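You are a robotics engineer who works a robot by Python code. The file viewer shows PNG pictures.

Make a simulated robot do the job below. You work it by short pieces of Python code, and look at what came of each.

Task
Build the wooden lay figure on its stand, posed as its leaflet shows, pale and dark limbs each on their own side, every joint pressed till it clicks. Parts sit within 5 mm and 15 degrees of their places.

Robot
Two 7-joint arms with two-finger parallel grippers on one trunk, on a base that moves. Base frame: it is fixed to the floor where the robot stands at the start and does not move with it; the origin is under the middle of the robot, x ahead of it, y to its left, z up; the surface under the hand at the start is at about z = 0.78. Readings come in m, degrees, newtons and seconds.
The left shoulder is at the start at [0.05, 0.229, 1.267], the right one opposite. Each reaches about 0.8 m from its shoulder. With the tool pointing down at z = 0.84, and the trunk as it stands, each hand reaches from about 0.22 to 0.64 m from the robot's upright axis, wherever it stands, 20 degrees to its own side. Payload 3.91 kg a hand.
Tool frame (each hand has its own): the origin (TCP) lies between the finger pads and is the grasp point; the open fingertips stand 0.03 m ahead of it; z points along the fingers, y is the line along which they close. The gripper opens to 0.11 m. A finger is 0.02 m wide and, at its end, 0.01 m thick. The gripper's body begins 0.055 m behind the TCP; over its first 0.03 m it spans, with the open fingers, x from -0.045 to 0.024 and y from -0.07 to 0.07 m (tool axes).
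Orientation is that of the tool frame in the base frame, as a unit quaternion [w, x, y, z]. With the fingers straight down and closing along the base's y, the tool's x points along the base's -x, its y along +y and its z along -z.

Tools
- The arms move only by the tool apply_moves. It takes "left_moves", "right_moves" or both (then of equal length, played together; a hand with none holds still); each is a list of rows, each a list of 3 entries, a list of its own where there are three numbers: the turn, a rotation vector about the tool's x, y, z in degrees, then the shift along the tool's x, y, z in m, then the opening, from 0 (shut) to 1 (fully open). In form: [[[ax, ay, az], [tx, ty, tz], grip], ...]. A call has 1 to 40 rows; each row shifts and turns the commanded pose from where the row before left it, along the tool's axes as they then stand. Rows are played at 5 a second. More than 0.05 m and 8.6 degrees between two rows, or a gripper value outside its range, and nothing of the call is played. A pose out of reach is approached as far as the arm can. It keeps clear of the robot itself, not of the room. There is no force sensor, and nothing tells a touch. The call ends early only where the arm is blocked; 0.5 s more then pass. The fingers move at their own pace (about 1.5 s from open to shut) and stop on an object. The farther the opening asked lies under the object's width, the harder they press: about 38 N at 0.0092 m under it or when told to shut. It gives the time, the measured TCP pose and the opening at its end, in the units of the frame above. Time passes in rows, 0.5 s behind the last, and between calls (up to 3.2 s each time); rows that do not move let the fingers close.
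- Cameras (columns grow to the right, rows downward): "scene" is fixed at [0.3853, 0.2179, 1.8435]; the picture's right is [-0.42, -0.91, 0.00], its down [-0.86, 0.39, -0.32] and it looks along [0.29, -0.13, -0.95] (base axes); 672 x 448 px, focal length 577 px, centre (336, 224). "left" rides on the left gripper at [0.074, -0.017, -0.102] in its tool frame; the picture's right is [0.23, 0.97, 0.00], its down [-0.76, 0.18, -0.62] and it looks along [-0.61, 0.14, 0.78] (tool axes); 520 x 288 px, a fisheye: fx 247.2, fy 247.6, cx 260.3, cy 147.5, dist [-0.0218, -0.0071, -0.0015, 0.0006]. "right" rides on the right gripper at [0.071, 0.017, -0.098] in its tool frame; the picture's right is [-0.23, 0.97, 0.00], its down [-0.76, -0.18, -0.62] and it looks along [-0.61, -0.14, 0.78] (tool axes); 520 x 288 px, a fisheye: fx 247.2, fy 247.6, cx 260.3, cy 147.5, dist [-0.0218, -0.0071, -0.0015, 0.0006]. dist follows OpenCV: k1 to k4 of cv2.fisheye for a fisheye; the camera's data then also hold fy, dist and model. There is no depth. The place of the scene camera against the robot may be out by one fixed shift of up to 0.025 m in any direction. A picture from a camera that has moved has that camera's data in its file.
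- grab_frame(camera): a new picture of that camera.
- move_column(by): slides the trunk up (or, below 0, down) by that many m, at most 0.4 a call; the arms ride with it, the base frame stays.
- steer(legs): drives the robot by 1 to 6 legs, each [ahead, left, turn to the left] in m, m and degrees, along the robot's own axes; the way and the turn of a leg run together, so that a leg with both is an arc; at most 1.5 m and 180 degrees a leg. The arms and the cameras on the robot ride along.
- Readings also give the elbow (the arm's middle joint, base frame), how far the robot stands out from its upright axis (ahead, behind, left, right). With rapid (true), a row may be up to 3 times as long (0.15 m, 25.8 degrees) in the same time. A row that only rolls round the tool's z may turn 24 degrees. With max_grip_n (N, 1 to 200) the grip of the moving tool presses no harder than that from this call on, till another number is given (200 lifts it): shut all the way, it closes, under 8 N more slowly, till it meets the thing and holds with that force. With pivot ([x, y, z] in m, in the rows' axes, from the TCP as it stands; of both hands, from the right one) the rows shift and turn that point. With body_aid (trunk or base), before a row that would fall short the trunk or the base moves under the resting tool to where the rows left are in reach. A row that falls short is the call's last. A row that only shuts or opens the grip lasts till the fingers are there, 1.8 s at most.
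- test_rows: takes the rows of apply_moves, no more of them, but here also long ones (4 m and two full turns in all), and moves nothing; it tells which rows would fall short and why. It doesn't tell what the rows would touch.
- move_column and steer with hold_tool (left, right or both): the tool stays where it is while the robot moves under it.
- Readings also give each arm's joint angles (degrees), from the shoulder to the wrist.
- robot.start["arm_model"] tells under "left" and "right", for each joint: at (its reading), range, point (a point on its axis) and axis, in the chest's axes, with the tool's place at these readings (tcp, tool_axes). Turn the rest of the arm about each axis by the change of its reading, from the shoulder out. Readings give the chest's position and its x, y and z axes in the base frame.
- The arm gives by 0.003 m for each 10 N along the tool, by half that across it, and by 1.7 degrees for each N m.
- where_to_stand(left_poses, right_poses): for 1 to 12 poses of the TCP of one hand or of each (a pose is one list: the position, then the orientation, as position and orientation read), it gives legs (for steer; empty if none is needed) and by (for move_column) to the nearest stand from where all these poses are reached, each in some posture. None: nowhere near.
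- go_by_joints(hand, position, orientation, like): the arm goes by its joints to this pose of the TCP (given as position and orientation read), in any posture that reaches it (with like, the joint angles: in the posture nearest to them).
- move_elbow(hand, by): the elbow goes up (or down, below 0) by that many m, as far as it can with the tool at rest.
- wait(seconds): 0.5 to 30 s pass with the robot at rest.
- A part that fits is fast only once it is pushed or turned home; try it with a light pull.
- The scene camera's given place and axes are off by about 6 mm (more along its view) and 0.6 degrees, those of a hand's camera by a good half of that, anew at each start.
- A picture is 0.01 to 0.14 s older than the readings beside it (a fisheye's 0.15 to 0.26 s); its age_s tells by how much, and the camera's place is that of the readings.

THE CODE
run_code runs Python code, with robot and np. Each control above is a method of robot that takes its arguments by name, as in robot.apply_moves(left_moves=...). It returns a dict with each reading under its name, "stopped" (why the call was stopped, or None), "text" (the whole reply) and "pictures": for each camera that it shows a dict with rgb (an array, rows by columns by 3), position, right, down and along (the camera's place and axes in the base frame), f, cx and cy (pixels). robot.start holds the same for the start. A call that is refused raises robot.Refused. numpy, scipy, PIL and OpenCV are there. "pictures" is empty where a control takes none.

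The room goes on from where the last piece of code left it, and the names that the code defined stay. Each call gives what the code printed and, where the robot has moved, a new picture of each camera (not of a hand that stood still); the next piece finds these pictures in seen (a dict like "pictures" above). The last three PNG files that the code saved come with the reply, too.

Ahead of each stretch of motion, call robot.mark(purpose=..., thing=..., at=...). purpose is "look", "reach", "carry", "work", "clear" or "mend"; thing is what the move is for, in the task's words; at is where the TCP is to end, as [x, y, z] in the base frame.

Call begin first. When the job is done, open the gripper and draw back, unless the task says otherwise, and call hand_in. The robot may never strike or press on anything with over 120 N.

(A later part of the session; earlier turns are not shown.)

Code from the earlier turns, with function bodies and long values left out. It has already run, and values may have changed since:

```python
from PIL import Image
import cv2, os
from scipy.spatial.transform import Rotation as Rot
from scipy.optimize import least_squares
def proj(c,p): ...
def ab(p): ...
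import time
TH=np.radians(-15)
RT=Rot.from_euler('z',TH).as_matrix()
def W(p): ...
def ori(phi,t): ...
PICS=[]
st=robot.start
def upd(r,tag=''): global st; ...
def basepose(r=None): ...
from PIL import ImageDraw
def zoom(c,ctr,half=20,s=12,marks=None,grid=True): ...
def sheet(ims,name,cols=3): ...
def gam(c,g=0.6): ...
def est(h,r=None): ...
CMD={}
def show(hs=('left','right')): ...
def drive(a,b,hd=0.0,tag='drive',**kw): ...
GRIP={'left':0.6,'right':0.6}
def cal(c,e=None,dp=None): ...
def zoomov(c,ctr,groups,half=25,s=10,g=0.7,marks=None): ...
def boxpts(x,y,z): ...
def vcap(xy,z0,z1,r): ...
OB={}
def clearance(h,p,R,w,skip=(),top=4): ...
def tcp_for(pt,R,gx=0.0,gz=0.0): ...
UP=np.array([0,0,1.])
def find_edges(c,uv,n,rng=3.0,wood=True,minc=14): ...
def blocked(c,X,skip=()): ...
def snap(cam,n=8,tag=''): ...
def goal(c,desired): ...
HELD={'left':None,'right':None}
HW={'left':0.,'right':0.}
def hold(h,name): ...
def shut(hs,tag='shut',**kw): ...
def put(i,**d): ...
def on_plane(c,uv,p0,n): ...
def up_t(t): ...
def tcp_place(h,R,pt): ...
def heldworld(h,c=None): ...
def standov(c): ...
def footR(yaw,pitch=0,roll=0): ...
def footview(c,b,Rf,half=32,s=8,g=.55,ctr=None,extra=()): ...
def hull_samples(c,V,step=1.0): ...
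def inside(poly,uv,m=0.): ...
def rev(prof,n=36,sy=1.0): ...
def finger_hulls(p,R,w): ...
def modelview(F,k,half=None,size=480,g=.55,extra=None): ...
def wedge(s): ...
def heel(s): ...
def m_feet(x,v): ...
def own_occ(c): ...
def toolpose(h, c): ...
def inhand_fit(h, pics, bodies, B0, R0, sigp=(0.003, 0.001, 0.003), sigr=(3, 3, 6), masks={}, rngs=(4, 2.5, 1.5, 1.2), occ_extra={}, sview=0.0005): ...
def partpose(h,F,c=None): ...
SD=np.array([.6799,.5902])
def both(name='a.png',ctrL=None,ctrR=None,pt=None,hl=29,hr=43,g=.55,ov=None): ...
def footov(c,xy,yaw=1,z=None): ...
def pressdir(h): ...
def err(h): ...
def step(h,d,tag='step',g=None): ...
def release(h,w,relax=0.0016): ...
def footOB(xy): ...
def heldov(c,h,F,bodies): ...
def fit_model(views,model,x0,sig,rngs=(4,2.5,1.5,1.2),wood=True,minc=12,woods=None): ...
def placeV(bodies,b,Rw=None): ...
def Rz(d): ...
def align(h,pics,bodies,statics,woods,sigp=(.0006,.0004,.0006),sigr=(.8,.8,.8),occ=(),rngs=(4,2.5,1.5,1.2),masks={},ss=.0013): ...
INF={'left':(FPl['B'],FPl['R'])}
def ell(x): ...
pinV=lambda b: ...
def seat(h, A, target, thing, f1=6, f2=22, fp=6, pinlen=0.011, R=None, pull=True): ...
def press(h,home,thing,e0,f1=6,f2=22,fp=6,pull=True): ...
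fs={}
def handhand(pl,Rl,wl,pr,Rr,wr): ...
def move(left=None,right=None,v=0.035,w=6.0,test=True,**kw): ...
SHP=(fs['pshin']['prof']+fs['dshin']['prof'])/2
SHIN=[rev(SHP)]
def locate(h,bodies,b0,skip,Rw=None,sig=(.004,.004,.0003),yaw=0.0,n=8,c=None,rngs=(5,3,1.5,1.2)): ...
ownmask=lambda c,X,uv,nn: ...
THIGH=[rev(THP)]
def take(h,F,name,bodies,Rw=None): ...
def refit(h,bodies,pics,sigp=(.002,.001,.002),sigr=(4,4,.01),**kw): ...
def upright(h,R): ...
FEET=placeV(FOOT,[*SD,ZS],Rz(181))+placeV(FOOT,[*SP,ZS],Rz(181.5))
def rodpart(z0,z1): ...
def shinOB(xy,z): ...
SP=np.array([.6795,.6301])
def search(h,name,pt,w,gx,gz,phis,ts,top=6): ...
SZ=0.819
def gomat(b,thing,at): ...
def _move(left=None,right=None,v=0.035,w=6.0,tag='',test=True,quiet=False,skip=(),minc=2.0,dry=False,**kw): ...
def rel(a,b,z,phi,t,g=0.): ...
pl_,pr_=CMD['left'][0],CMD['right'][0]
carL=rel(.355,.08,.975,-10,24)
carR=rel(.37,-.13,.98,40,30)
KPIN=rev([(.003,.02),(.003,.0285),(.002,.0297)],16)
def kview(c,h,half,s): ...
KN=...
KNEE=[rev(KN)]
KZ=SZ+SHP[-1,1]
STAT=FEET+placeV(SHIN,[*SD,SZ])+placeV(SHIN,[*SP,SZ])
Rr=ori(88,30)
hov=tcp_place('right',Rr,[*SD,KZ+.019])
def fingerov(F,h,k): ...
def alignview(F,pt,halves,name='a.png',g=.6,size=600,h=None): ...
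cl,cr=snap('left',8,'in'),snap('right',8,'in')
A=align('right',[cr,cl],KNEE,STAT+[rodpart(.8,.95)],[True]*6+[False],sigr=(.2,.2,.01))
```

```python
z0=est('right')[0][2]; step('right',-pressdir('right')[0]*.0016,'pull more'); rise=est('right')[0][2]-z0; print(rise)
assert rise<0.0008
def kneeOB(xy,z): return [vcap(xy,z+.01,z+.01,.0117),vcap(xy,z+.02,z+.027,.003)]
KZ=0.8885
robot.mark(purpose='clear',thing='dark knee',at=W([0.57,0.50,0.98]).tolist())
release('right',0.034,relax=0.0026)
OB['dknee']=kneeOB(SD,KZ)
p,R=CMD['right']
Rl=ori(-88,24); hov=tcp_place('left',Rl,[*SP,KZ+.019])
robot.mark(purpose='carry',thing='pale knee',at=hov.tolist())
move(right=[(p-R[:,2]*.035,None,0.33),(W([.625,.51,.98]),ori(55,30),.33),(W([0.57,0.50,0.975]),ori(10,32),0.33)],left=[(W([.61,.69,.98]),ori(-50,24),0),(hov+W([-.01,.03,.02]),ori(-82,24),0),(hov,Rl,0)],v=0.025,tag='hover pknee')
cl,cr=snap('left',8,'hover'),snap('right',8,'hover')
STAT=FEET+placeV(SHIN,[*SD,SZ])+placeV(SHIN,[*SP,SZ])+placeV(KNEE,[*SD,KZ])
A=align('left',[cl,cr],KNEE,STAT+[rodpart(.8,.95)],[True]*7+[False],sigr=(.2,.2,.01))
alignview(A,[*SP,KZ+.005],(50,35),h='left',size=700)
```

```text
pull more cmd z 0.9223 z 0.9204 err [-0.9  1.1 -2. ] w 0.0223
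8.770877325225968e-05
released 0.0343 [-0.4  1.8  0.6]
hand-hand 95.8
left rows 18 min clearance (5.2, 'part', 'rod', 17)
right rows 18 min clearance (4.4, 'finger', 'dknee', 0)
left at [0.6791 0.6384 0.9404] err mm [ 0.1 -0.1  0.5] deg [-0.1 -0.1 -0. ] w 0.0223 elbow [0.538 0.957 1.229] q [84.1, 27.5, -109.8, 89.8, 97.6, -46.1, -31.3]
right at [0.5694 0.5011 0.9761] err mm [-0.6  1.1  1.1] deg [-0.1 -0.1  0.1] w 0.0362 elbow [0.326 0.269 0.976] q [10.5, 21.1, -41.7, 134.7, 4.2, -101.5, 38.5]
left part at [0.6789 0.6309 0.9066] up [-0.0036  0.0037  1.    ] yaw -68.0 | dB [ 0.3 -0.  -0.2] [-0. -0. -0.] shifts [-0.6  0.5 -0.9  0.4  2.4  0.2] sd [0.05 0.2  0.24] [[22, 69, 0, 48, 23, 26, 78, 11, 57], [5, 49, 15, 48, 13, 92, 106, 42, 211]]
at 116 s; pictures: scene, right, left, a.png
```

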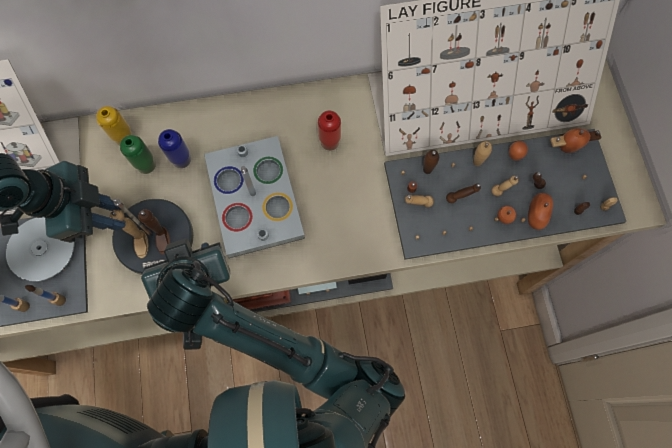

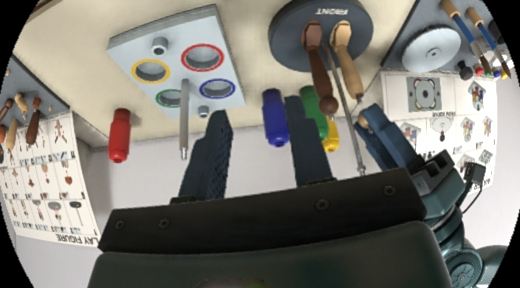

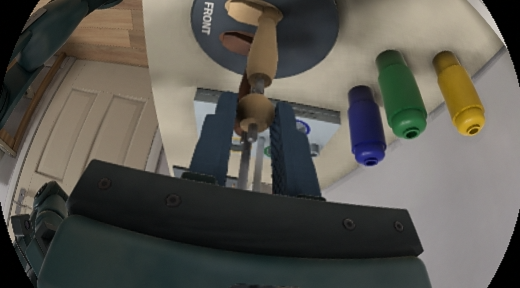

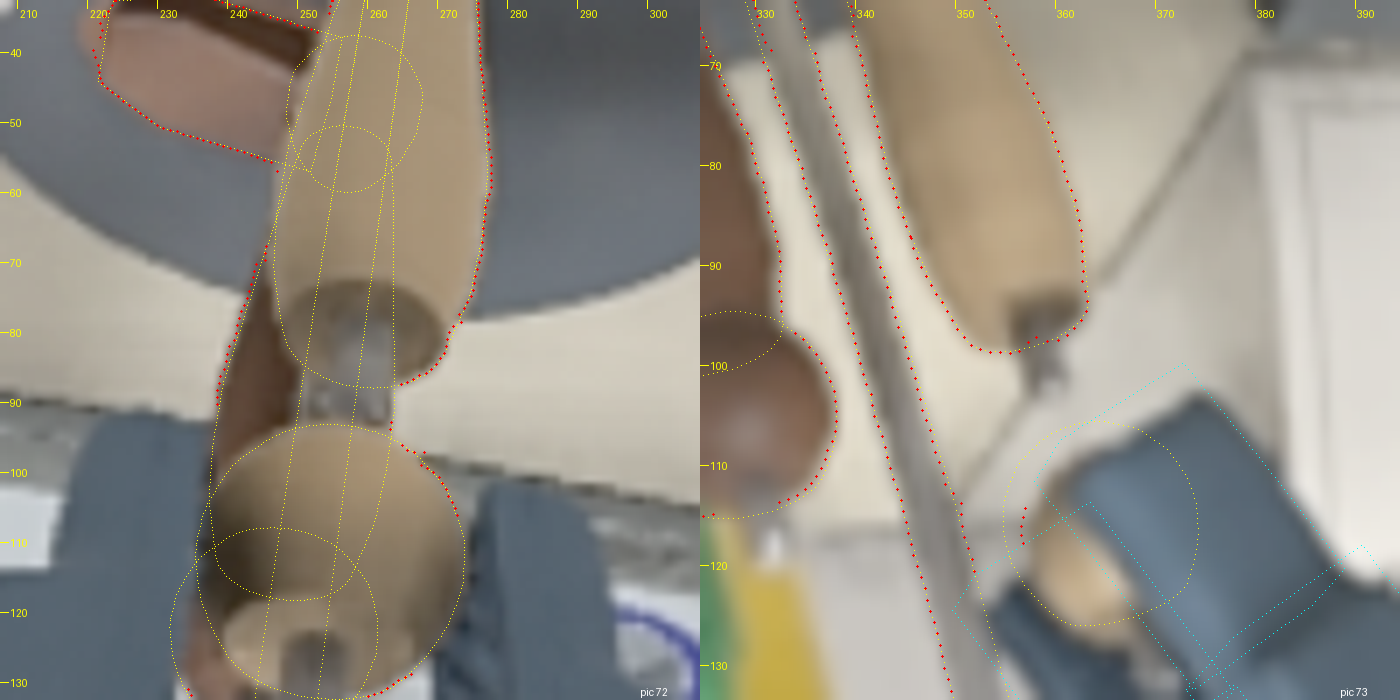

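```python
def fit_model(views,model,x0,sig,rngs=(4,2.5,1.5,1.2),wood=True,minc=12,woods=None,sb=0.25):
    x0=np.array(x0,float); x=x0.copy(); sig=np.array(sig,float)
    for rng in rngs:
        E=[]
        for v in views:
            c=v['c']; Bs=model(x,v); S=[hull_samples(c,V) for V in Bs]; O=[hull_samples(c,V)[4] for V in v.get('occ',[])]; ee=[]
            for k,(i,j,t,X,uv,n) in enumerate(S):
                ok=np.ones(len(uv),bool)
                for m,s2 in enumerate(S):
                    if m!=k and (woods is None or woods[m]!='flat') and not (woods is not None and woods[k]=='finger' and woods[m]!='finger' and v.get('fingerfront')): ok&=~inside(s2[4],uv,1.0)
                for o in O: ok&=~inside(o,uv,2.0)
                if v.get('skip') is not None: ok&=~blocked(c,X,v['skip'])
                if v.get('mask'): ok&=v['mask'](uv)
                if c['cam']!='scene': ok&=uv[:,1]<(155+(uv[:,0]-90)*0.137 if c['cam']=='left' else 165+(410-uv[:,0])*0.135)+np.where((uv[:,0]<60)|(uv[:,0]>440),100,0)
                wd=v.get('wood',wood) if woods is None else (woods[k] in (True,'flat'))
                if woods is not None and woods[k]=='finger' and v.get('k')==0: ok&=False
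                off,o2=find_edges(c,uv,n,rng,wd,minc); ok&=o2
                ee.append((i[ok],j[ok],t[ok],(uv+n*off[:,None])[ok],n[ok]))
            E.append(ee)
        nb=sum(1 for ee in E for e in ee if len(e[0])); nx=len(x0)
        def f(y):
            xx=x0+y[:nx]*sig; res=[np.zeros(0)]; q=nx
            for v,ee in zip(views,E):
                for V,(i,j,t,e,n) in zip(model(xx,v),ee):
                    if len(i): res.append((((proj(v['c'],V[i]*(1-t)+V[j]*t)-e)*n).sum(1)+y[q]*sb)/.35*v.get('w',1)); q+=1
            res=np.concatenate(res); res=np.sign(res)*np.sqrt(np.log1p(res**2))*.7
            return np.r_[res,y]
        s=least_squares(f,np.r_[(x-x0)/sig,np.zeros(nb)],max_nfev=25); x=x0+s.x[:nx]*sig
    sd=np.sqrt(np.diag(np.linalg.inv(s.jac.T@s.jac)))[:nx]*sig
    return dict(x=x,sd=sd,edges=[np.vstack([e[3] for e in ee]) for ee in E],cnt=[[len(e[3]) for e in ee] for ee in E],views=views,model=model,med=float(np.median(np.abs(s.fun))))
def finger_fine(w):
    out=[]
    for s in (-1,1):
        out.append(np.array([[x,s*(w/2+y),z] for x in (-.0096,.0096) for y,z in ((.001,0),(.001,.0285),(.008,.0285),(.01,.026),(.01,0))]))
        out.append(boxpts((-.0098,.0098),(s*(w/2+.001),s*(w/2+.014)),(-.045,0.0)))
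    return out
def align(h,pics,bodies,statics,woods,sigp=(.0006,.0004,.0006),sigr=(.8,.8,.8),occ=(),rngs=(4.5,3,1.5,1.2),masks={},ss=.0013):
    B0,R0=INF[h]; p,R=toolpose(h,pics[0]); w=pics[0]['grip']; views=[]; FH=[V@R.T+p for V in finger_fine(w)]
    for k,c in enumerate(pics):
        o=list(occ)
        if c['cam']!=h and c['cam']!='scene':
            o=o+own_occ(c)+[boxpts((-.045,.024),(-.062,.062),(-.125,-.04))@R.T+p]
            if HELD[c['cam']] is not None: o.append(HELD[c['cam']]@c['R'].T+c['tcp'])
        else: o=o+finger_hulls(p,R,w)
        views.append(dict(c=cal(c),k=k,occ=o,mask=masks.get(c['cam']),w=1 if k else .7))
    def m(x,v):
        Rp=R0@Rot.from_rotvec(np.radians(x[3:6])).as_matrix(); sh=W(x[6:9]); so=W(x[6+3*v['k']:9+3*v['k']])
        return [(V@Rp.T+x[:3])@R.T+p+sh-so for V in bodies]+[V-so for V in statics]+[V+sh-so+R@x[-3:] for V in FH]
    F=fit_model(views,m,np.r_[B0,0,0,0,np.zeros(3*len(pics)+3)],np.r_[sigp,sigr,[ss]*(3*len(pics)),.0004,.0003,.0004],rngs,woods=[True]*len(bodies)+list(woods)+['finger']*4)
    x=F['x']; F['B']=x[:3]; F['R']=R0@Rot.from_rotvec(np.radians(x[3:6])).as_matrix(); F['b']=ab(p+R@x[:3])+x[6:9]; F['Rw']=RT.T@R@F['R']
    print(h,'part at',F['b'],'up',F['Rw'][:,2],'yaw',round(np.degrees(np.arctan2(F['Rw'][1,0],F['Rw'][0,0])),1),'| dB',np.round((x[:3]-B0)*1000,1),np.round(x[3:6],1),'shifts',np.round(x[6:]*1000,1),'sd',np.round(F['sd'][6:9]*1000,2),F['cnt'])
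    return F
t0=time.time()
A=align('left',[cl,cr],KNEE,STAT+[rodpart(.8,.95)],[True]*7+[False],sigr=(.2,.2,.01)); print(time.time()-t0)
alignview(A,[*SP,KZ+.005],(50,35),size=700)
```

```text
left part at [0.6787 0.6329 0.9089] up [-0.0037  0.0039  1.    ] yaw -68.0 | dB [ 0.7 -0.1 -0.8] [-0. -0. -0.] shifts [-0.7  1.9  0.9  0.3  2.5  0.1  0.5 -0.2 -0.3] sd [0.06 0.21 0.25] [[24, 68, 0, 47, 22, 26, 75, 11, 56, 0, 0, 0, 0], [9, 49, 15, 48, 13, 92, 106, 42, 217, 31, 34, 19, 29]]
7.693850040435791
at 116 s; pictures: a.png
```

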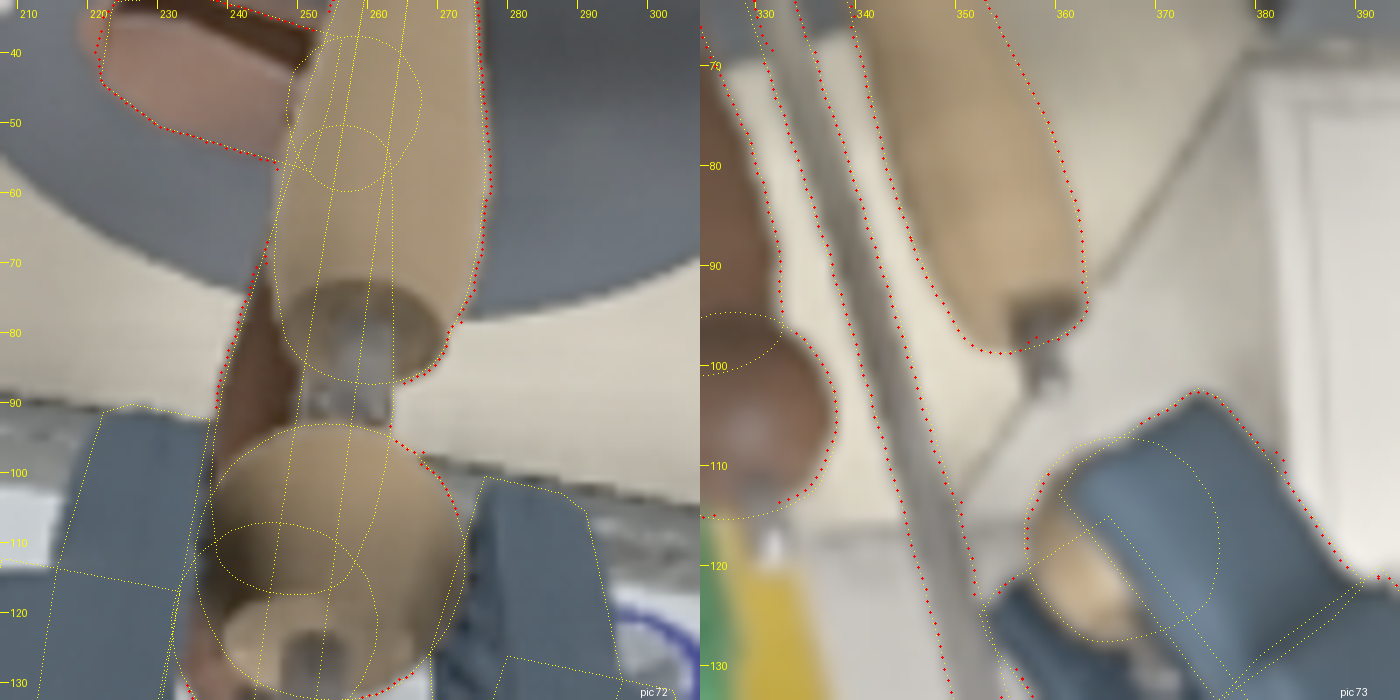

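```python
print(clearance('left',tcp_place('left',Rl,[*SP,KZ]),Rl,.0223,['pshin']))
seat('left',A,[*SP,KZ],'pale knee',f1=0,f2=22,fp=9)
cl,cr=snap('left',8,'in'),snap('right',8,'in')
A=align('left',[cl,cr],KNEE,STAT+[rodpart(.8,.95)],[True]*7+[False],sigr=(.2,.2,.01))
alignview(A,[*SP,KZ+.005],(50,35),size=500)
```

```text
[(5.2, 'part', 'rod'), (7.0, 'body', 'rod'), (10.7, 'finger', 'rod'), (16.7, 'part', 'dknee')]
inserted: err change [-0.2 -0.1  0.4]
touch cmd z 0.9205 z 0.922 err [-0.5 -0.5  1.4] w 0.0223
press cmd z 0.9135 z 0.9201 err [ 0.4 -0.2  6.6] w 0.0223
travel 1.9 force 22.2 z below planned home -0.1
pull cmd z 0.9221 z 0.9198 err [-0.7 -0.  -2.3] w 0.0223
rise in pull -0.3 of 2.5
left part at [0.6796 0.6296 0.8881] up [-0.0068  0.0032  1.    ] yaw -67.8 | dB [0. 0. 0.] [-0.  0. -0.] shifts [-0.6  0.7  0.4 -0.5  2.1  0.9  0.2 -0.1 -0.2] sd [0.06 0.19 0.24] [[18, 72, 0, 85, 21, 9, 75, 31, 27, 0, 0, 0, 0], [7, 49, 15, 48, 13, 92, 83, 44, 208, 25, 36, 8, 30]]
at 119 s; pictures: scene, left, a.png
```

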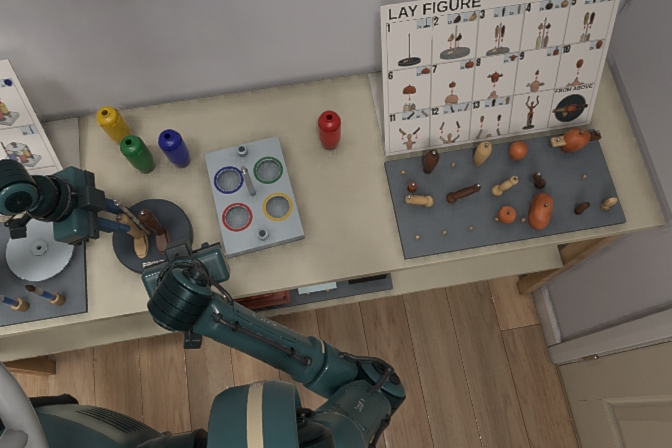

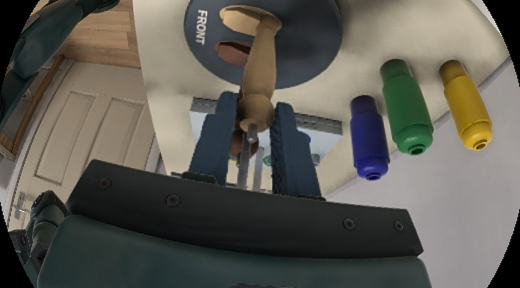

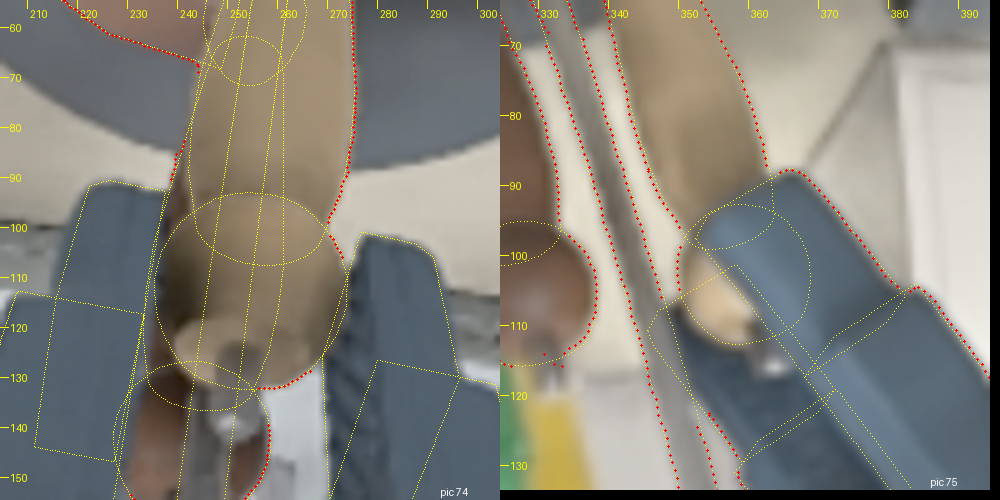

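```python
KZ=0.888; TZ=KZ+.0195
OB['pknee']=kneeOB(SP,KZ); OB['dknee']=kneeOB(SD,KZ)
hl,hw=HELD['left'],HW['left']; HELD['left']=None; HW['left']=0
TB={n:ab(fs[n]['base']) for n in ('pthigh','dthigh')}
for t in (18,22,26):
    for pl,pr in ((-60,50),(-75,60),(-45,45)):
        Rl,Rr=ori(pl,t),ori(pr,t); gl=tcp_for(TB['dthigh']+[0,0,.051],Rl,0,.016); gr=tcp_for(TB['pthigh']+[0,0,.051],Rr,0,.016)
        print(t,pl,pr,handhand(gl,Rl,.036,gr,Rr,.036),clearance('left',gl,Rl,.036,['dthigh'],2),clearance('right',gr,Rr,.036,['pthigh'],2))
    OB['tmp']=[vcap(SP,TZ+.01,TZ+.058,.0134),vcap(SP,TZ+.07,TZ+.077,.003)]
    R=ori(-89,t); print('  place dark by left',clearance('left',tcp_for([*SD,TZ+.051],R,0,.016),R,.026,[],3)); del OB['tmp']
    R=ori(89,t); print('  place pale by right',clearance('right',tcp_for([*SP,TZ+.051],R,0,.016),R,.026,[],3))
HELD['left'],HW['left']=hl,hw
```

```text
18 -60 50 28.8 [(36.1, 'finger', 'table'), (39.9, 'finger', 'pegs')] [(34.0, 'finger', 'dupper'), (35.7, 'finger', 'table')]
18 -75 60 52.0 [(36.1, 'finger', 'table'), (38.3, 'finger', 'neck')] [(35.7, 'finger', 'table'), (36.6, 'finger', 'dupper')]
18 -45 45 11.4 [(35.4, 'finger', 'pegs'), (36.1, 'finger', 'table')] [(33.4, 'finger', 'dupper'), (34.9, 'finger', 'pegs')]
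  place dark by left [(8.3, 'finger', 'rod'), (14.5, 'finger', 'tmp'), (28.4, 'finger', 'dknee')]
  place pale by right [(7.9, 'finger', 'rod'), (28.4, 'finger', 'pknee'), (35.2, 'body', 'rod')]
22 -60 50 37.0 [(35.7, 'finger', 'table'), (40.2, 'finger', 'pegs')] [(33.5, 'finger', 'dupper'), (35.4, 'finger', 'table')]
22 -75 60 54.1 [(35.7, 'finger', 'table'), (39.1, 'finger', 'neck')] [(35.4, 'finger', 'table'), (36.3, 'finger', 'dupper')]
22 -45 45 18.8 [(35.7, 'finger', 'table'), (35.8, 'finger', 'pegs')] [(32.7, 'finger', 'dupper'), (33.9, 'finger', 'head')]
  place dark by left [(8.2, 'finger', 'rod'), (13.3, 'finger', 'tmp'), (27.9, 'finger', 'dknee')]
  place pale by right [(7.8, 'finger', 'rod'), (27.9, 'finger', 'pknee'), (34.6, 'body', 'rod')]
26 -60 50 45.0 [(35.5, 'finger', 'table'), (40.5, 'finger', 'pegs')] [(33.0, 'finger', 'dupper'), (34.5, 'finger', 'head')]
26 -75 60 53.3 [(35.5, 'finger', 'table'), (39.5, 'finger', 'neck')] [(35.2, 'finger', 'table'), (36.0, 'finger', 'dupper')]
26 -45 45 26.2 [(35.5, 'finger', 'table'), (36.4, 'finger', 'pegs')] [(32.1, 'finger', 'dupper'), (32.8, 'finger', 'head')]
  place dark by left [(8.3, 'finger', 'rod'), (11.9, 'finger', 'tmp'), (27.2, 'body', 'tmp')]
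  place pale by right [(7.9, 'finger', 'rod'), (27.6, 'finger', 'pknee'), (34.1, 'body', 'rod')]
at 119 s; pictures: none, as the robot has not moved
```

```python
robot.mark(purpose='clear',thing='pale knee',at=W([0.58,0.66,0.985]).tolist())
release('left',0.035,relax=0.002)
p,R=CMD['left']
move(left=[(p-R[:,2]*.035,None,0.35),(W([.635,.69,.99]),ori(-70,24),.36),(W([0.58,0.675,0.99]),ori(-50,24),0.36)],v=0.03,tag='clear L')
cl,cr=snap('left',6,'after knees'),snap('right',6,'after knees')
gomat(0.27,'thighs',[0.58,0.345,0.99])
Rl,Rr=ori(-60,24),ori(50,24)
gl=tcp_for(TB['dthigh']+[0,0,.051],Rl,0,.016); gr=tcp_for(TB['pthigh']+[0,0,.051],Rr,0,.016)
prel=gl-Rl[:,2]*.04; prer=gr-Rr[:,2]*.04
robot.mark(purpose='reach',thing='thighs',at=gr.tolist())
move(left=[(W([.63,.24,.98]),Rl,.36),(prel-Rl[:,2]*.035+UP*.01,Rl,.36),(prel,Rl,.36)],right=[(W([.60,.0,.97]),ori(30,26),.36),(prer-Rr[:,2]*.035+UP*.01,Rr,.36),(prer,Rr,.36)],tag='pre thighs',minc=5)
print(st['stands out'])
Fl=locate('left',THIGH,TB['dthigh'],['dthigh']); Fr=locate('right',THIGH,TB['pthigh'],['pthigh'])
sheet([modelview(F,0,size=450) for F in (Fl,Fr)],'a.png',2)
```

```text
released 0.0354 [-1.1 -0.4  1.4]
hand-hand 78.4
left rows 9 min clearance (6.9, 'finger', 'pknee', 0)
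left at [0.5798 0.6747 0.9905] err mm [-0.2 -0.3  0.5] deg [ 0.1 -0.2  0.1] w 0.0384 elbow [0.502 1.016 1.266] q [91.2, 40.3, -113.8, 127.4, 57.5, -53.7, 47.7]
base [0.2106 0.2725 1.2687] 0.5288111147529005 [0.2671, 0.2118, -14.8] [0.414, 0.295, 0.483, 0.399]
hand-hand 69.7
left rows 12 min clearance (14.0, 'finger', 'dthigh', 11)
right rows 12 min clearance (13.8, 'finger', 'pthigh', 11)
left at [0.7181 0.0885 0.8912] err mm [0.9 0.4 0.1] deg [-0.   0.1  0. ] w 0.0384 elbow [0.532 0.397 1.168] q [70.4, -17.0, -104.7, 42.4, 82.0, -46.5, 3.2]
right at [ 0.7148 -0.0474  0.8909] err mm [0.8 2.  0.1] deg [ 0.  -0.1 -0.1] w 0.0404 elbow [ 0.372 -0.163  1.065] q [22.8, 44.0, -23.8, 85.1, 62.5, -72.9, -38.0]
[0.555, 0.295, 0.295, 0.508]
left found [0.7286 0.0693 0.789 ] d [ 0.1  0.9 -0. ] yaw -0.0 sd [0.19 0.26 0.27] [[183]]
right found [ 0.7289 -0.0324  0.7887] d [ 0.3 -0.5  0. ] yaw -0.0 sd [0.25 0.21 0.27] [[196]]
at 128 s; pictures: scene, right, left, a.png
```

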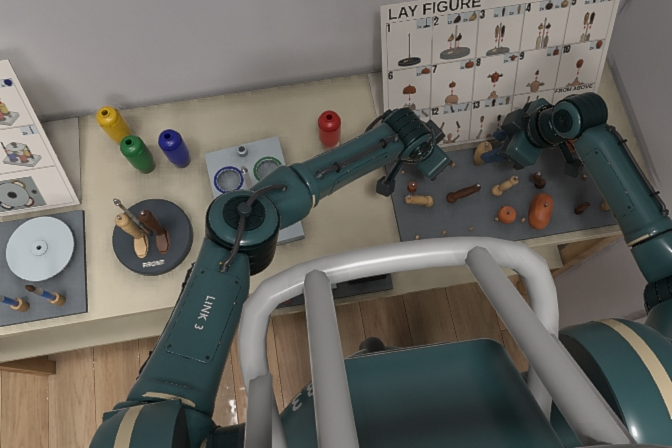

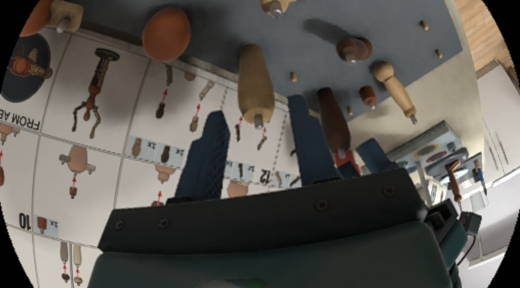

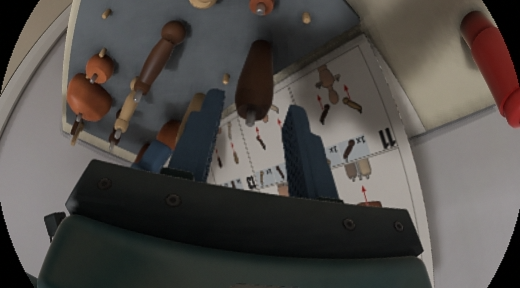

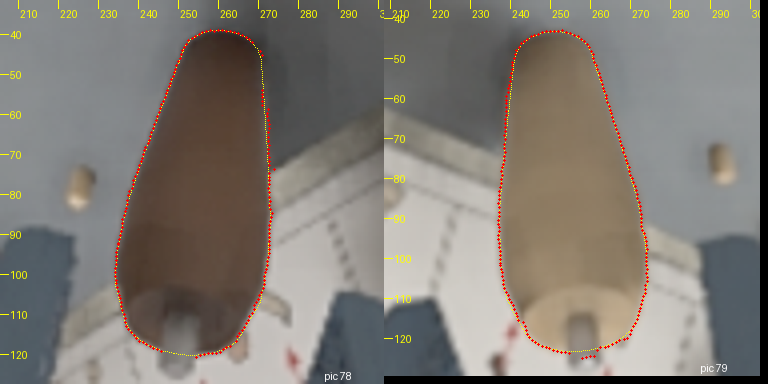

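```python
def leaf(c,b0,b1,s0,s1,px=0.00025,a0=0.783,lean=27,g=.8):
    bs=np.arange(b0,b1,-px); ss=np.arange(s1,s0,-px); Bg,Sg=np.meshgrid(bs,ss)
    X=np.stack([a0+Sg*np.sin(np.radians(lean)),Bg,.785+Sg*np.cos(np.radians(lean))],-1)@RT.T
    uv=proj(cal(c),X).astype(np.float32); return Image.fromarray(cv2.remap(gam(c,g)['rgb'],uv[...,0],uv[...,1],cv2.INTER_CUBIC))
c79=Fr['c']
gl=goal(Fl['c'],tcp_for(Fl['b']+[0,0,.051],Rl,0,.016)); gr=goal(Fr['c'],tcp_for(Fr['b']+[0,0,.051],Rr,0,.016))
move(left=[(gl,Rl,.33)],right=[(gr,Rr,.33)],v=0.014,skip=['pthigh','dthigh'],tag='at thighs')
Fl=locate('left',THIGH,Fl['b'],['dthigh']); Fr=locate('right',THIGH,Fr['b'],['pthigh'])
def gp(F,h_): c=F['c']; v=c['R'].T@(W(F['b']+[0,0,h_])-c['tcp']); print('grasp point in tool',v); return v
assert abs(gp(Fl,.051)[1])<.0015 and abs(gp(Fr,.051)[1])<.0015
shut(['left','right'])
take('left',Fl,'dthigh',THIGH); take('right',Fr,'pthigh',THIGH)
sheet([leaf(c79,0.12,-0.27,0,.12),leaf(PICS[43],0.12,-0.27,0,.12),leaf(PICS[61],0.12,-0.27,0,.12)],'a.png',1)
```

```text
hand-hand 47.1
left rows 4 min clearance (35.7, 'finger', 'table', 3)
right rows 4 min clearance (32.9, 'finger', 'head', 3)
TEST left hand would fall short: row 4 (row 4: joint 2 at its end (1 is at the shoulder); short by 0.007 m and 0.0 degrees; the last pose is in reach with the trunk moved by -0.15 m; with body_aid the robot looks for a place from which the rows are in reach)
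Traceback (most recent call last):
  File "code75", line 8, in <module>
    move(left=[(gl,Rl,.33)],right=[(gr,Rr,.33)],v=0.014,skip=['pthigh','dthigh'],tag='at thighs')
    ~~~~^^^^^^^^^^^^^^^^^^^^^^^^^^^^^^^^^^^^^^^^^^^^^^^^^^^^^^^^^^^^^^^^^^^^^^^^^^^^^^^^^^^^^^^^^
  File "code52", line 17, in move
    return _move(left,right,v,w,test=test,**kw)
  File "code64", line 17, in _move
    if not dry: raise RuntimeError('unreachable')
                ^^^^^^^^^^^^^^^^^^^^^^^^^^^^^^^^^
RuntimeError: unreachable
at 128 s; pictures: scene
```

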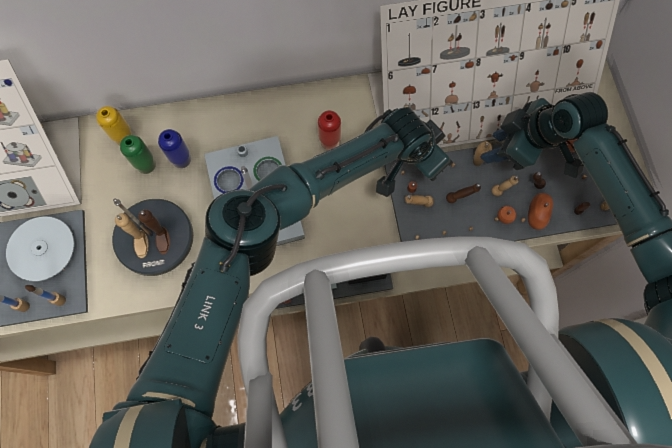

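```python
Rl=ori(-60,31)
gl=goal(Fl['c'],tcp_for(Fl['b']+[0,0,.051],Rl,0,.017))
move(left=[(gl-Rl[:,2]*.02,Rl,.35),(gl,Rl,.33)],right=[(gr,Rr,.33)],v=0.014,skip=['pthigh','dthigh'],tag='at thighs')
Fl=locate('left',THIGH,Fl['b'],['dthigh']); Fr=locate('right',THIGH,Fr['b'],['pthigh'])
def gp(F,h_): c=F['c']; v=c['R'].T@(W(F['b']+[0,0,h_])-c['tcp']); print('grasp point in tool',v); return v
assert abs(gp(Fl,.051)[1])<.0015 and abs(gp(Fr,.051)[1])<.0015
shut(['left','right'])
take('left',Fl,'dthigh',THIGH); take('right',Fr,'pthigh',THIGH)
sheet([leaf(c79,0.12,-0.27,0,.12),leaf(PICS[43],0.12,-0.27,0,.12),leaf(PICS[61],0.12,-0.27,0,.12)],'a.png',1)
```

```text
hand-hand 47.4
left rows 4 min clearance (36.2, 'finger', 'table', 3)
right rows 4 min clearance (32.9, 'finger', 'head', 3)
left at [0.7253 0.0777 0.8548] err mm [1.8 1.5 0.2] deg [-0.2 -0.2  0. ] w 0.0361 elbow [0.512 0.385 1.14 ] q [64.4, -19.1, -105.5, 34.6, 82.0, -35.5, -2.3]
right at [ 0.7239 -0.0377  0.8545] err mm [-0.4  1.5  0.7] deg [0.  0.1 0.1] w 0.0363 elbow [ 0.379 -0.15   1.051] q [23.9, 40.0, -26.1, 78.6, 60.3, -69.3, -40.8]
left found [0.7286 0.0691 0.7897] d [ 0.  -0.2  0.7] yaw -0.0 sd [0.22 0.31 0.21] [[249]]
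right found [ 0.729  -0.0313  0.7892] d [0.1 1.1 0.5] yaw 0.0 sd [0.27 0.23 0.22] [[247]]
grasp point in tool [-0.0005 -0.0017  0.0164]
Traceback (most recent call last):
  File "code76", line 7, in <module>
    assert abs(gp(Fl,.051)[1])<.0015 and abs(gp(Fr,.051)[1])<.0015
           ^^^^^^^^^^^^^^^^^^^^^^^^^^^^^^^^^^^^^^^^^^^^^^^^^^^^^^^
AssertionError
at 130 s; pictures: scene, right, left
```

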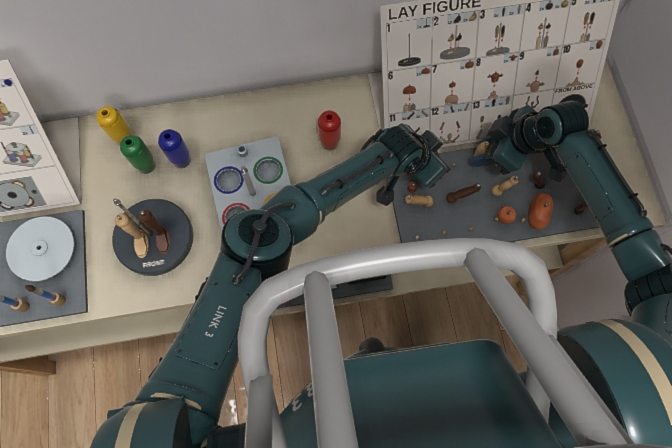

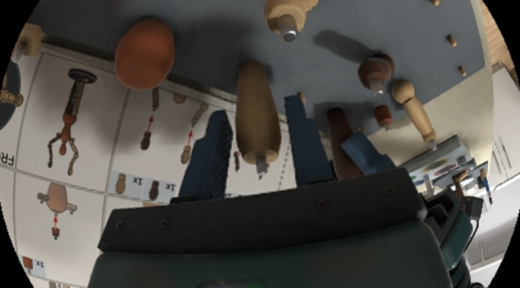

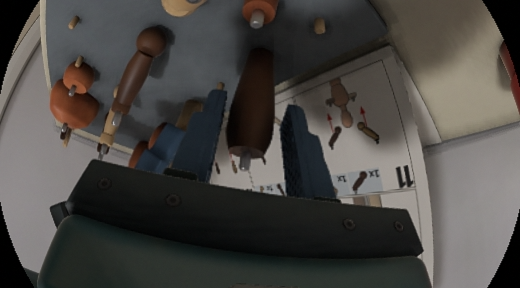

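```python
def centre_shut(items,**kw):
    # items: {hand:(F,height of grasp point,name,bodies)}
    args={}; sh={}
    for h,(F,hh,name,bodies) in items.items():
        c=F['c']; v=c['R'].T@(W(F['b']+F['Rw']@np.array(hh if np.ndim(hh) else [0,0,hh]))-c['tcp']); print(h,'grasp point in tool',v); assert abs(v[1])<.004
        sh[h]=v[1]; args[h+'_moves']=[[[0,0,0],[0,float(v[1]),0],GRIP[h]],[[0,0,0],[0,0,0],0.0]]
    upd(robot.apply_moves(**args,**kw),'shut')
    for h,(F,hh,name,bodies) in items.items():
        p,R=CMD[h]; CMD[h]=(p+R[:,1]*sh[h],R); GRIP[h]=0.; take(h,F,name,bodies); INF[h]=(INF[h][0]-[0,sh[h],0],INF[h][1])
    show(list(items))
c81=Fr['c']
centre_shut({'left':(Fl,.051,'dthigh',THIGH),'right':(Fr,.051,'pthigh',THIGH)})
sheet([leaf(c79,0.12,-0.27,0,.12),leaf(c81,0.12,-0.27,0,.12),leaf(PICS[43],0.12,-0.27,0,.12)],'a.png',1)
```

```text
left grasp point in tool [-0.0005 -0.0017  0.0164]
right grasp point in tool [-0.0014 -0.0002  0.0161]
left at [0.7232 0.0765 0.854 ] err mm [ 1.2  1.1 -0.6] deg [-0.1 -0.2  0. ] w 0.0253 elbow [0.512 0.385 1.14 ] q [64.4, -19.1, -105.7, 34.9, 81.8, -35.5, -1.8]
right at [ 0.7237 -0.038   0.8543] err mm [-0.8  1.4  0.5] deg [0.  0.1 0. ] w 0.0252 elbow [ 0.379 -0.15   1.051] q [23.8, 40.0, -26.0, 78.6, 60.3, -69.3, -40.8]
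at 131 s; pictures: scene, right, left, a.png
```

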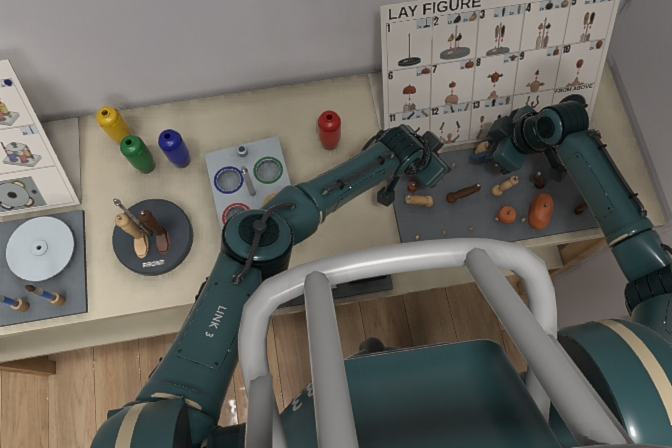

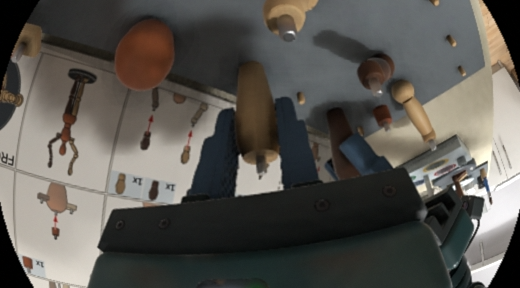

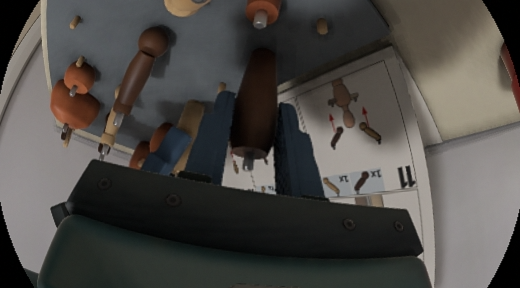

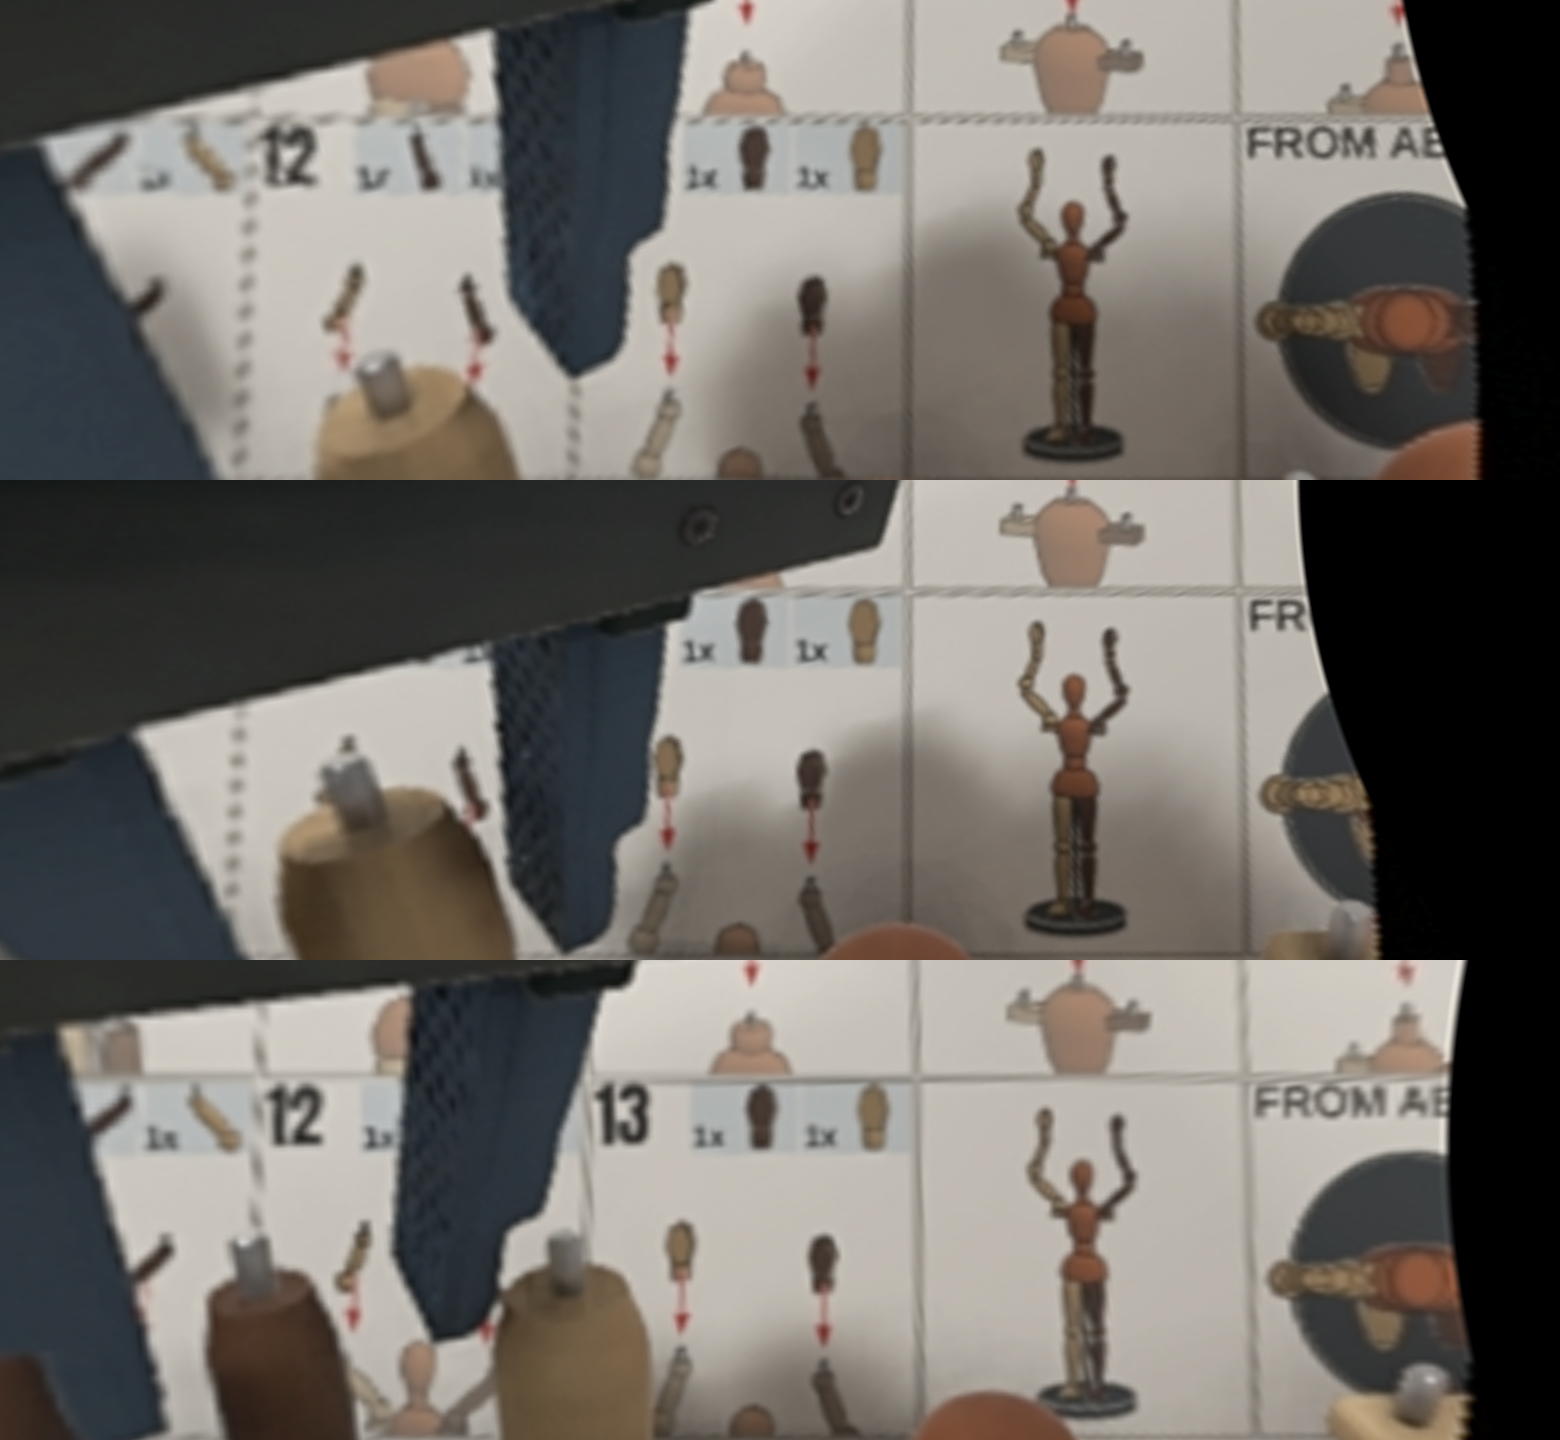

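```python
pl_,pr_=CMD['left'][0],CMD['right'][0]
carL=rel(.355,.115,1.0,0,31); carR=rel(.37,-.12,1.03,45,24)
robot.mark(purpose='carry',thing='thighs',at=carR[0].tolist())
move(left=[(pl_+UP*.03,None,0),(pl_+UP*.10+W([-.01,.03,0]),None,0),(W([.62,.28,.99]),ori(-25,31),0),carL],right=[(pr_+UP*.03,None,0),(pr_+UP*.105+W([-.01,0,0]),None,0),(W([.64,.04,1.01]),ori(45,24),0),carR],minc=-1,tag='carry thighs')
robot.mark(purpose='carry',thing='thighs to the stand',at=W([0.58,0.49,1.03]).tolist())
drive(0.21,0.61)
cl,cr=snap('left',8,'stand3'),snap('right',8,'stand3')
FL=refit('left',THIGH,[cl,cr]); FR=refit('right',THIGH,[cr,cl])
sheet([modelview(F,k,size=340) for F in (FL,FR) for k in (0,1)],'a.png',4)
```

```text
hand-hand 53.3
left rows 16 min clearance (11.6, 'part', 'table', 0)
right rows 16 min clearance (8.3, 'part', 'table', 0)
left at [0.5642 0.3931 0.9997] err mm [ 1.2  1.5 -0.3] deg [-0.2 -0.2  0.3] w 0.0253 elbow [0.513 0.683 1.24 ] q [85.4, 37.4, -112.2, 137.6, 38.2, -85.1, 108.9]
right at [0.5813 0.1587 1.0283] err mm [ 1.1  2.  -1.7] deg [-0.3  0.3  0.1] w 0.0252 elbow [ 0.4   -0.117  1.04 ] q [28.0, 33.9, -36.1, 133.1, 47.4, -101.9, 15.4]
base [0.2101 0.6145 1.2682] -0.27722859565253916 [0.3642, 0.5392, -15.5] [0.409, 0.295, 0.47, 0.464]
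left B [ 0.026  -0.0001  0.0599] +- [0.18 0.07 0.33] rot [ 0.2  0.2 -0. ] +- [0.3 0.2 0. ] n [165, 65] view shifts [ 0.   0.   0.   0.5 -0.1  0.3]
   up [0.0063 0.0054 1.    ]
right B [ 0.02   -0.0001  0.0612] +- [0.22 0.1  0.39] rot [ 0.3 -0.7 -0. ] +- [0.3 0.4 0. ] n [125, 60] view shifts [-0.  -0.  -0.  -0.2  0.2 -0.7]
   up [-0.0088  0.0004  1.    ]
at 138 s; pictures: scene, right, left, a.png
```

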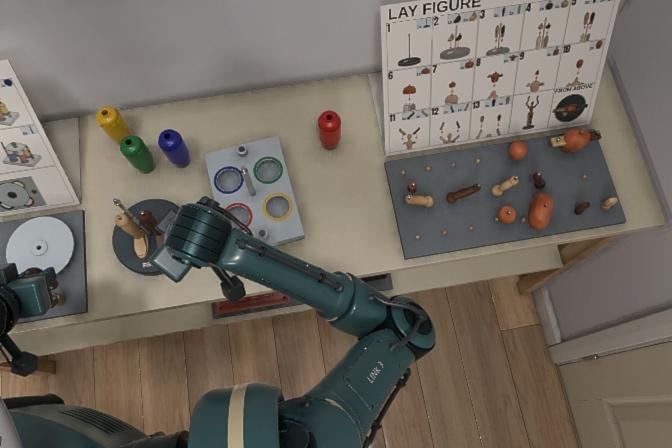

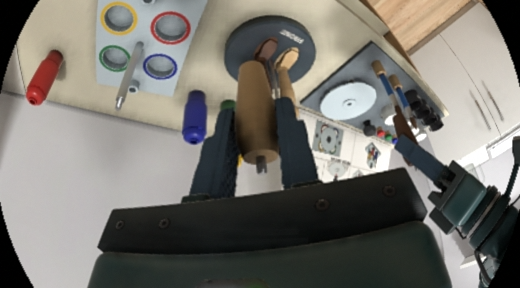

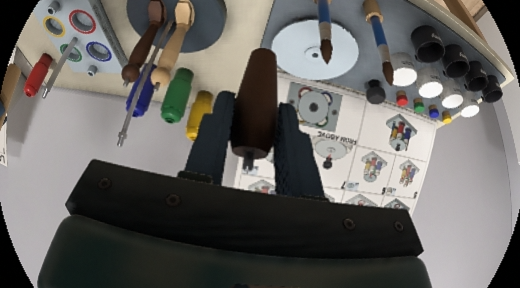

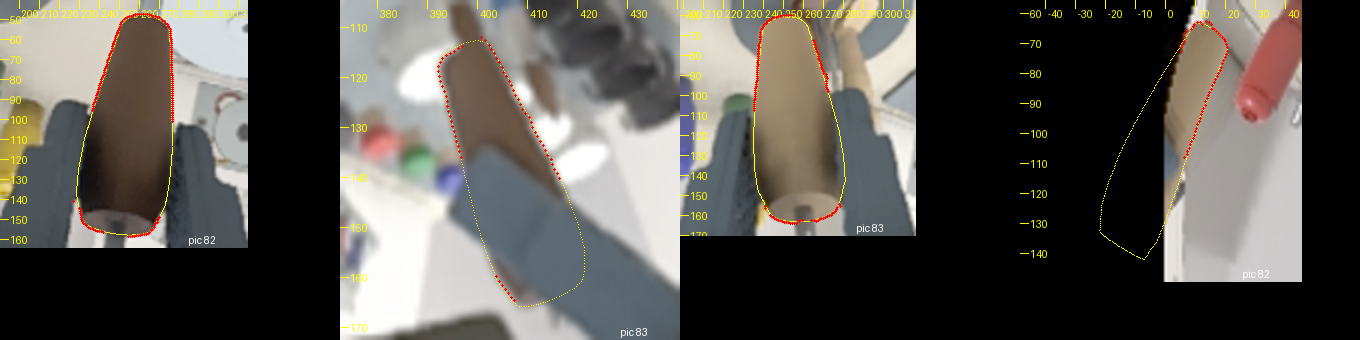

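```python
STAT=FEET+placeV(SHIN,[*SD,SZ])+placeV(SHIN,[*SP,SZ])+placeV(KNEE,[*SD,KZ])+placeV(KNEE,[*SP,KZ])
Rr=upright('right',ori(86,24)); hov=tcp_place('right',Rr,[SP[0],SP[1]+.0035,TZ+.017])
robot.mark(purpose='carry',thing='pale thigh',at=hov.tolist())
move(right=[(hov+W([-.055,-.03,.075]),ori(70,24),0),(hov+W([-.012,.006,.07]),Rr,0),(hov+W([0,.003,.04]),Rr,0),(hov,Rr,0)],v=0.025,tag='hover pthigh')
cl,cr=snap('left',8,'hover'),snap('right',8,'hover')
A=align('right',[cr,cl],THIGH,STAT+[rodpart(.8,.97)],[True]*8+[False])
alignview(A,[*SP,TZ+.015],(50,43),size=700)
```

```text
hand-hand 67.5
right rows 13 min clearance (4.8, 'part', 'rod', 12)
right at [0.6779 0.6299 0.9874] err mm [-1.5  2.1 -1.2] deg [ 0.1  0.1 -0. ] w 0.0252 elbow [0.499 0.322 1.08 ] q [50.1, 14.7, -54.9, 90.2, 61.1, -87.8, -28.1]
right part at [0.6781 0.6377 0.9264] up [ 0.0018 -0.0021  1.    ] yaw 35.9 | dB [ 0.2 -0.  -0.5] [ 0.1 -0.1 -0. ] shifts [ 0.9  2.8  2.3  0.8  1.6  0.1  0.9  0.2 -0.3] sd [0.1  0.24 0.3 ] [[99, 0, 0, 0, 0, 0, 34, 28, 42, 32, 0, 0, 0, 0], [87, 30, 12, 34, 13, 80, 82, 39, 41, 226, 14, 0, 22, 27]]
at 141 s; pictures: scene, right, a.png
```

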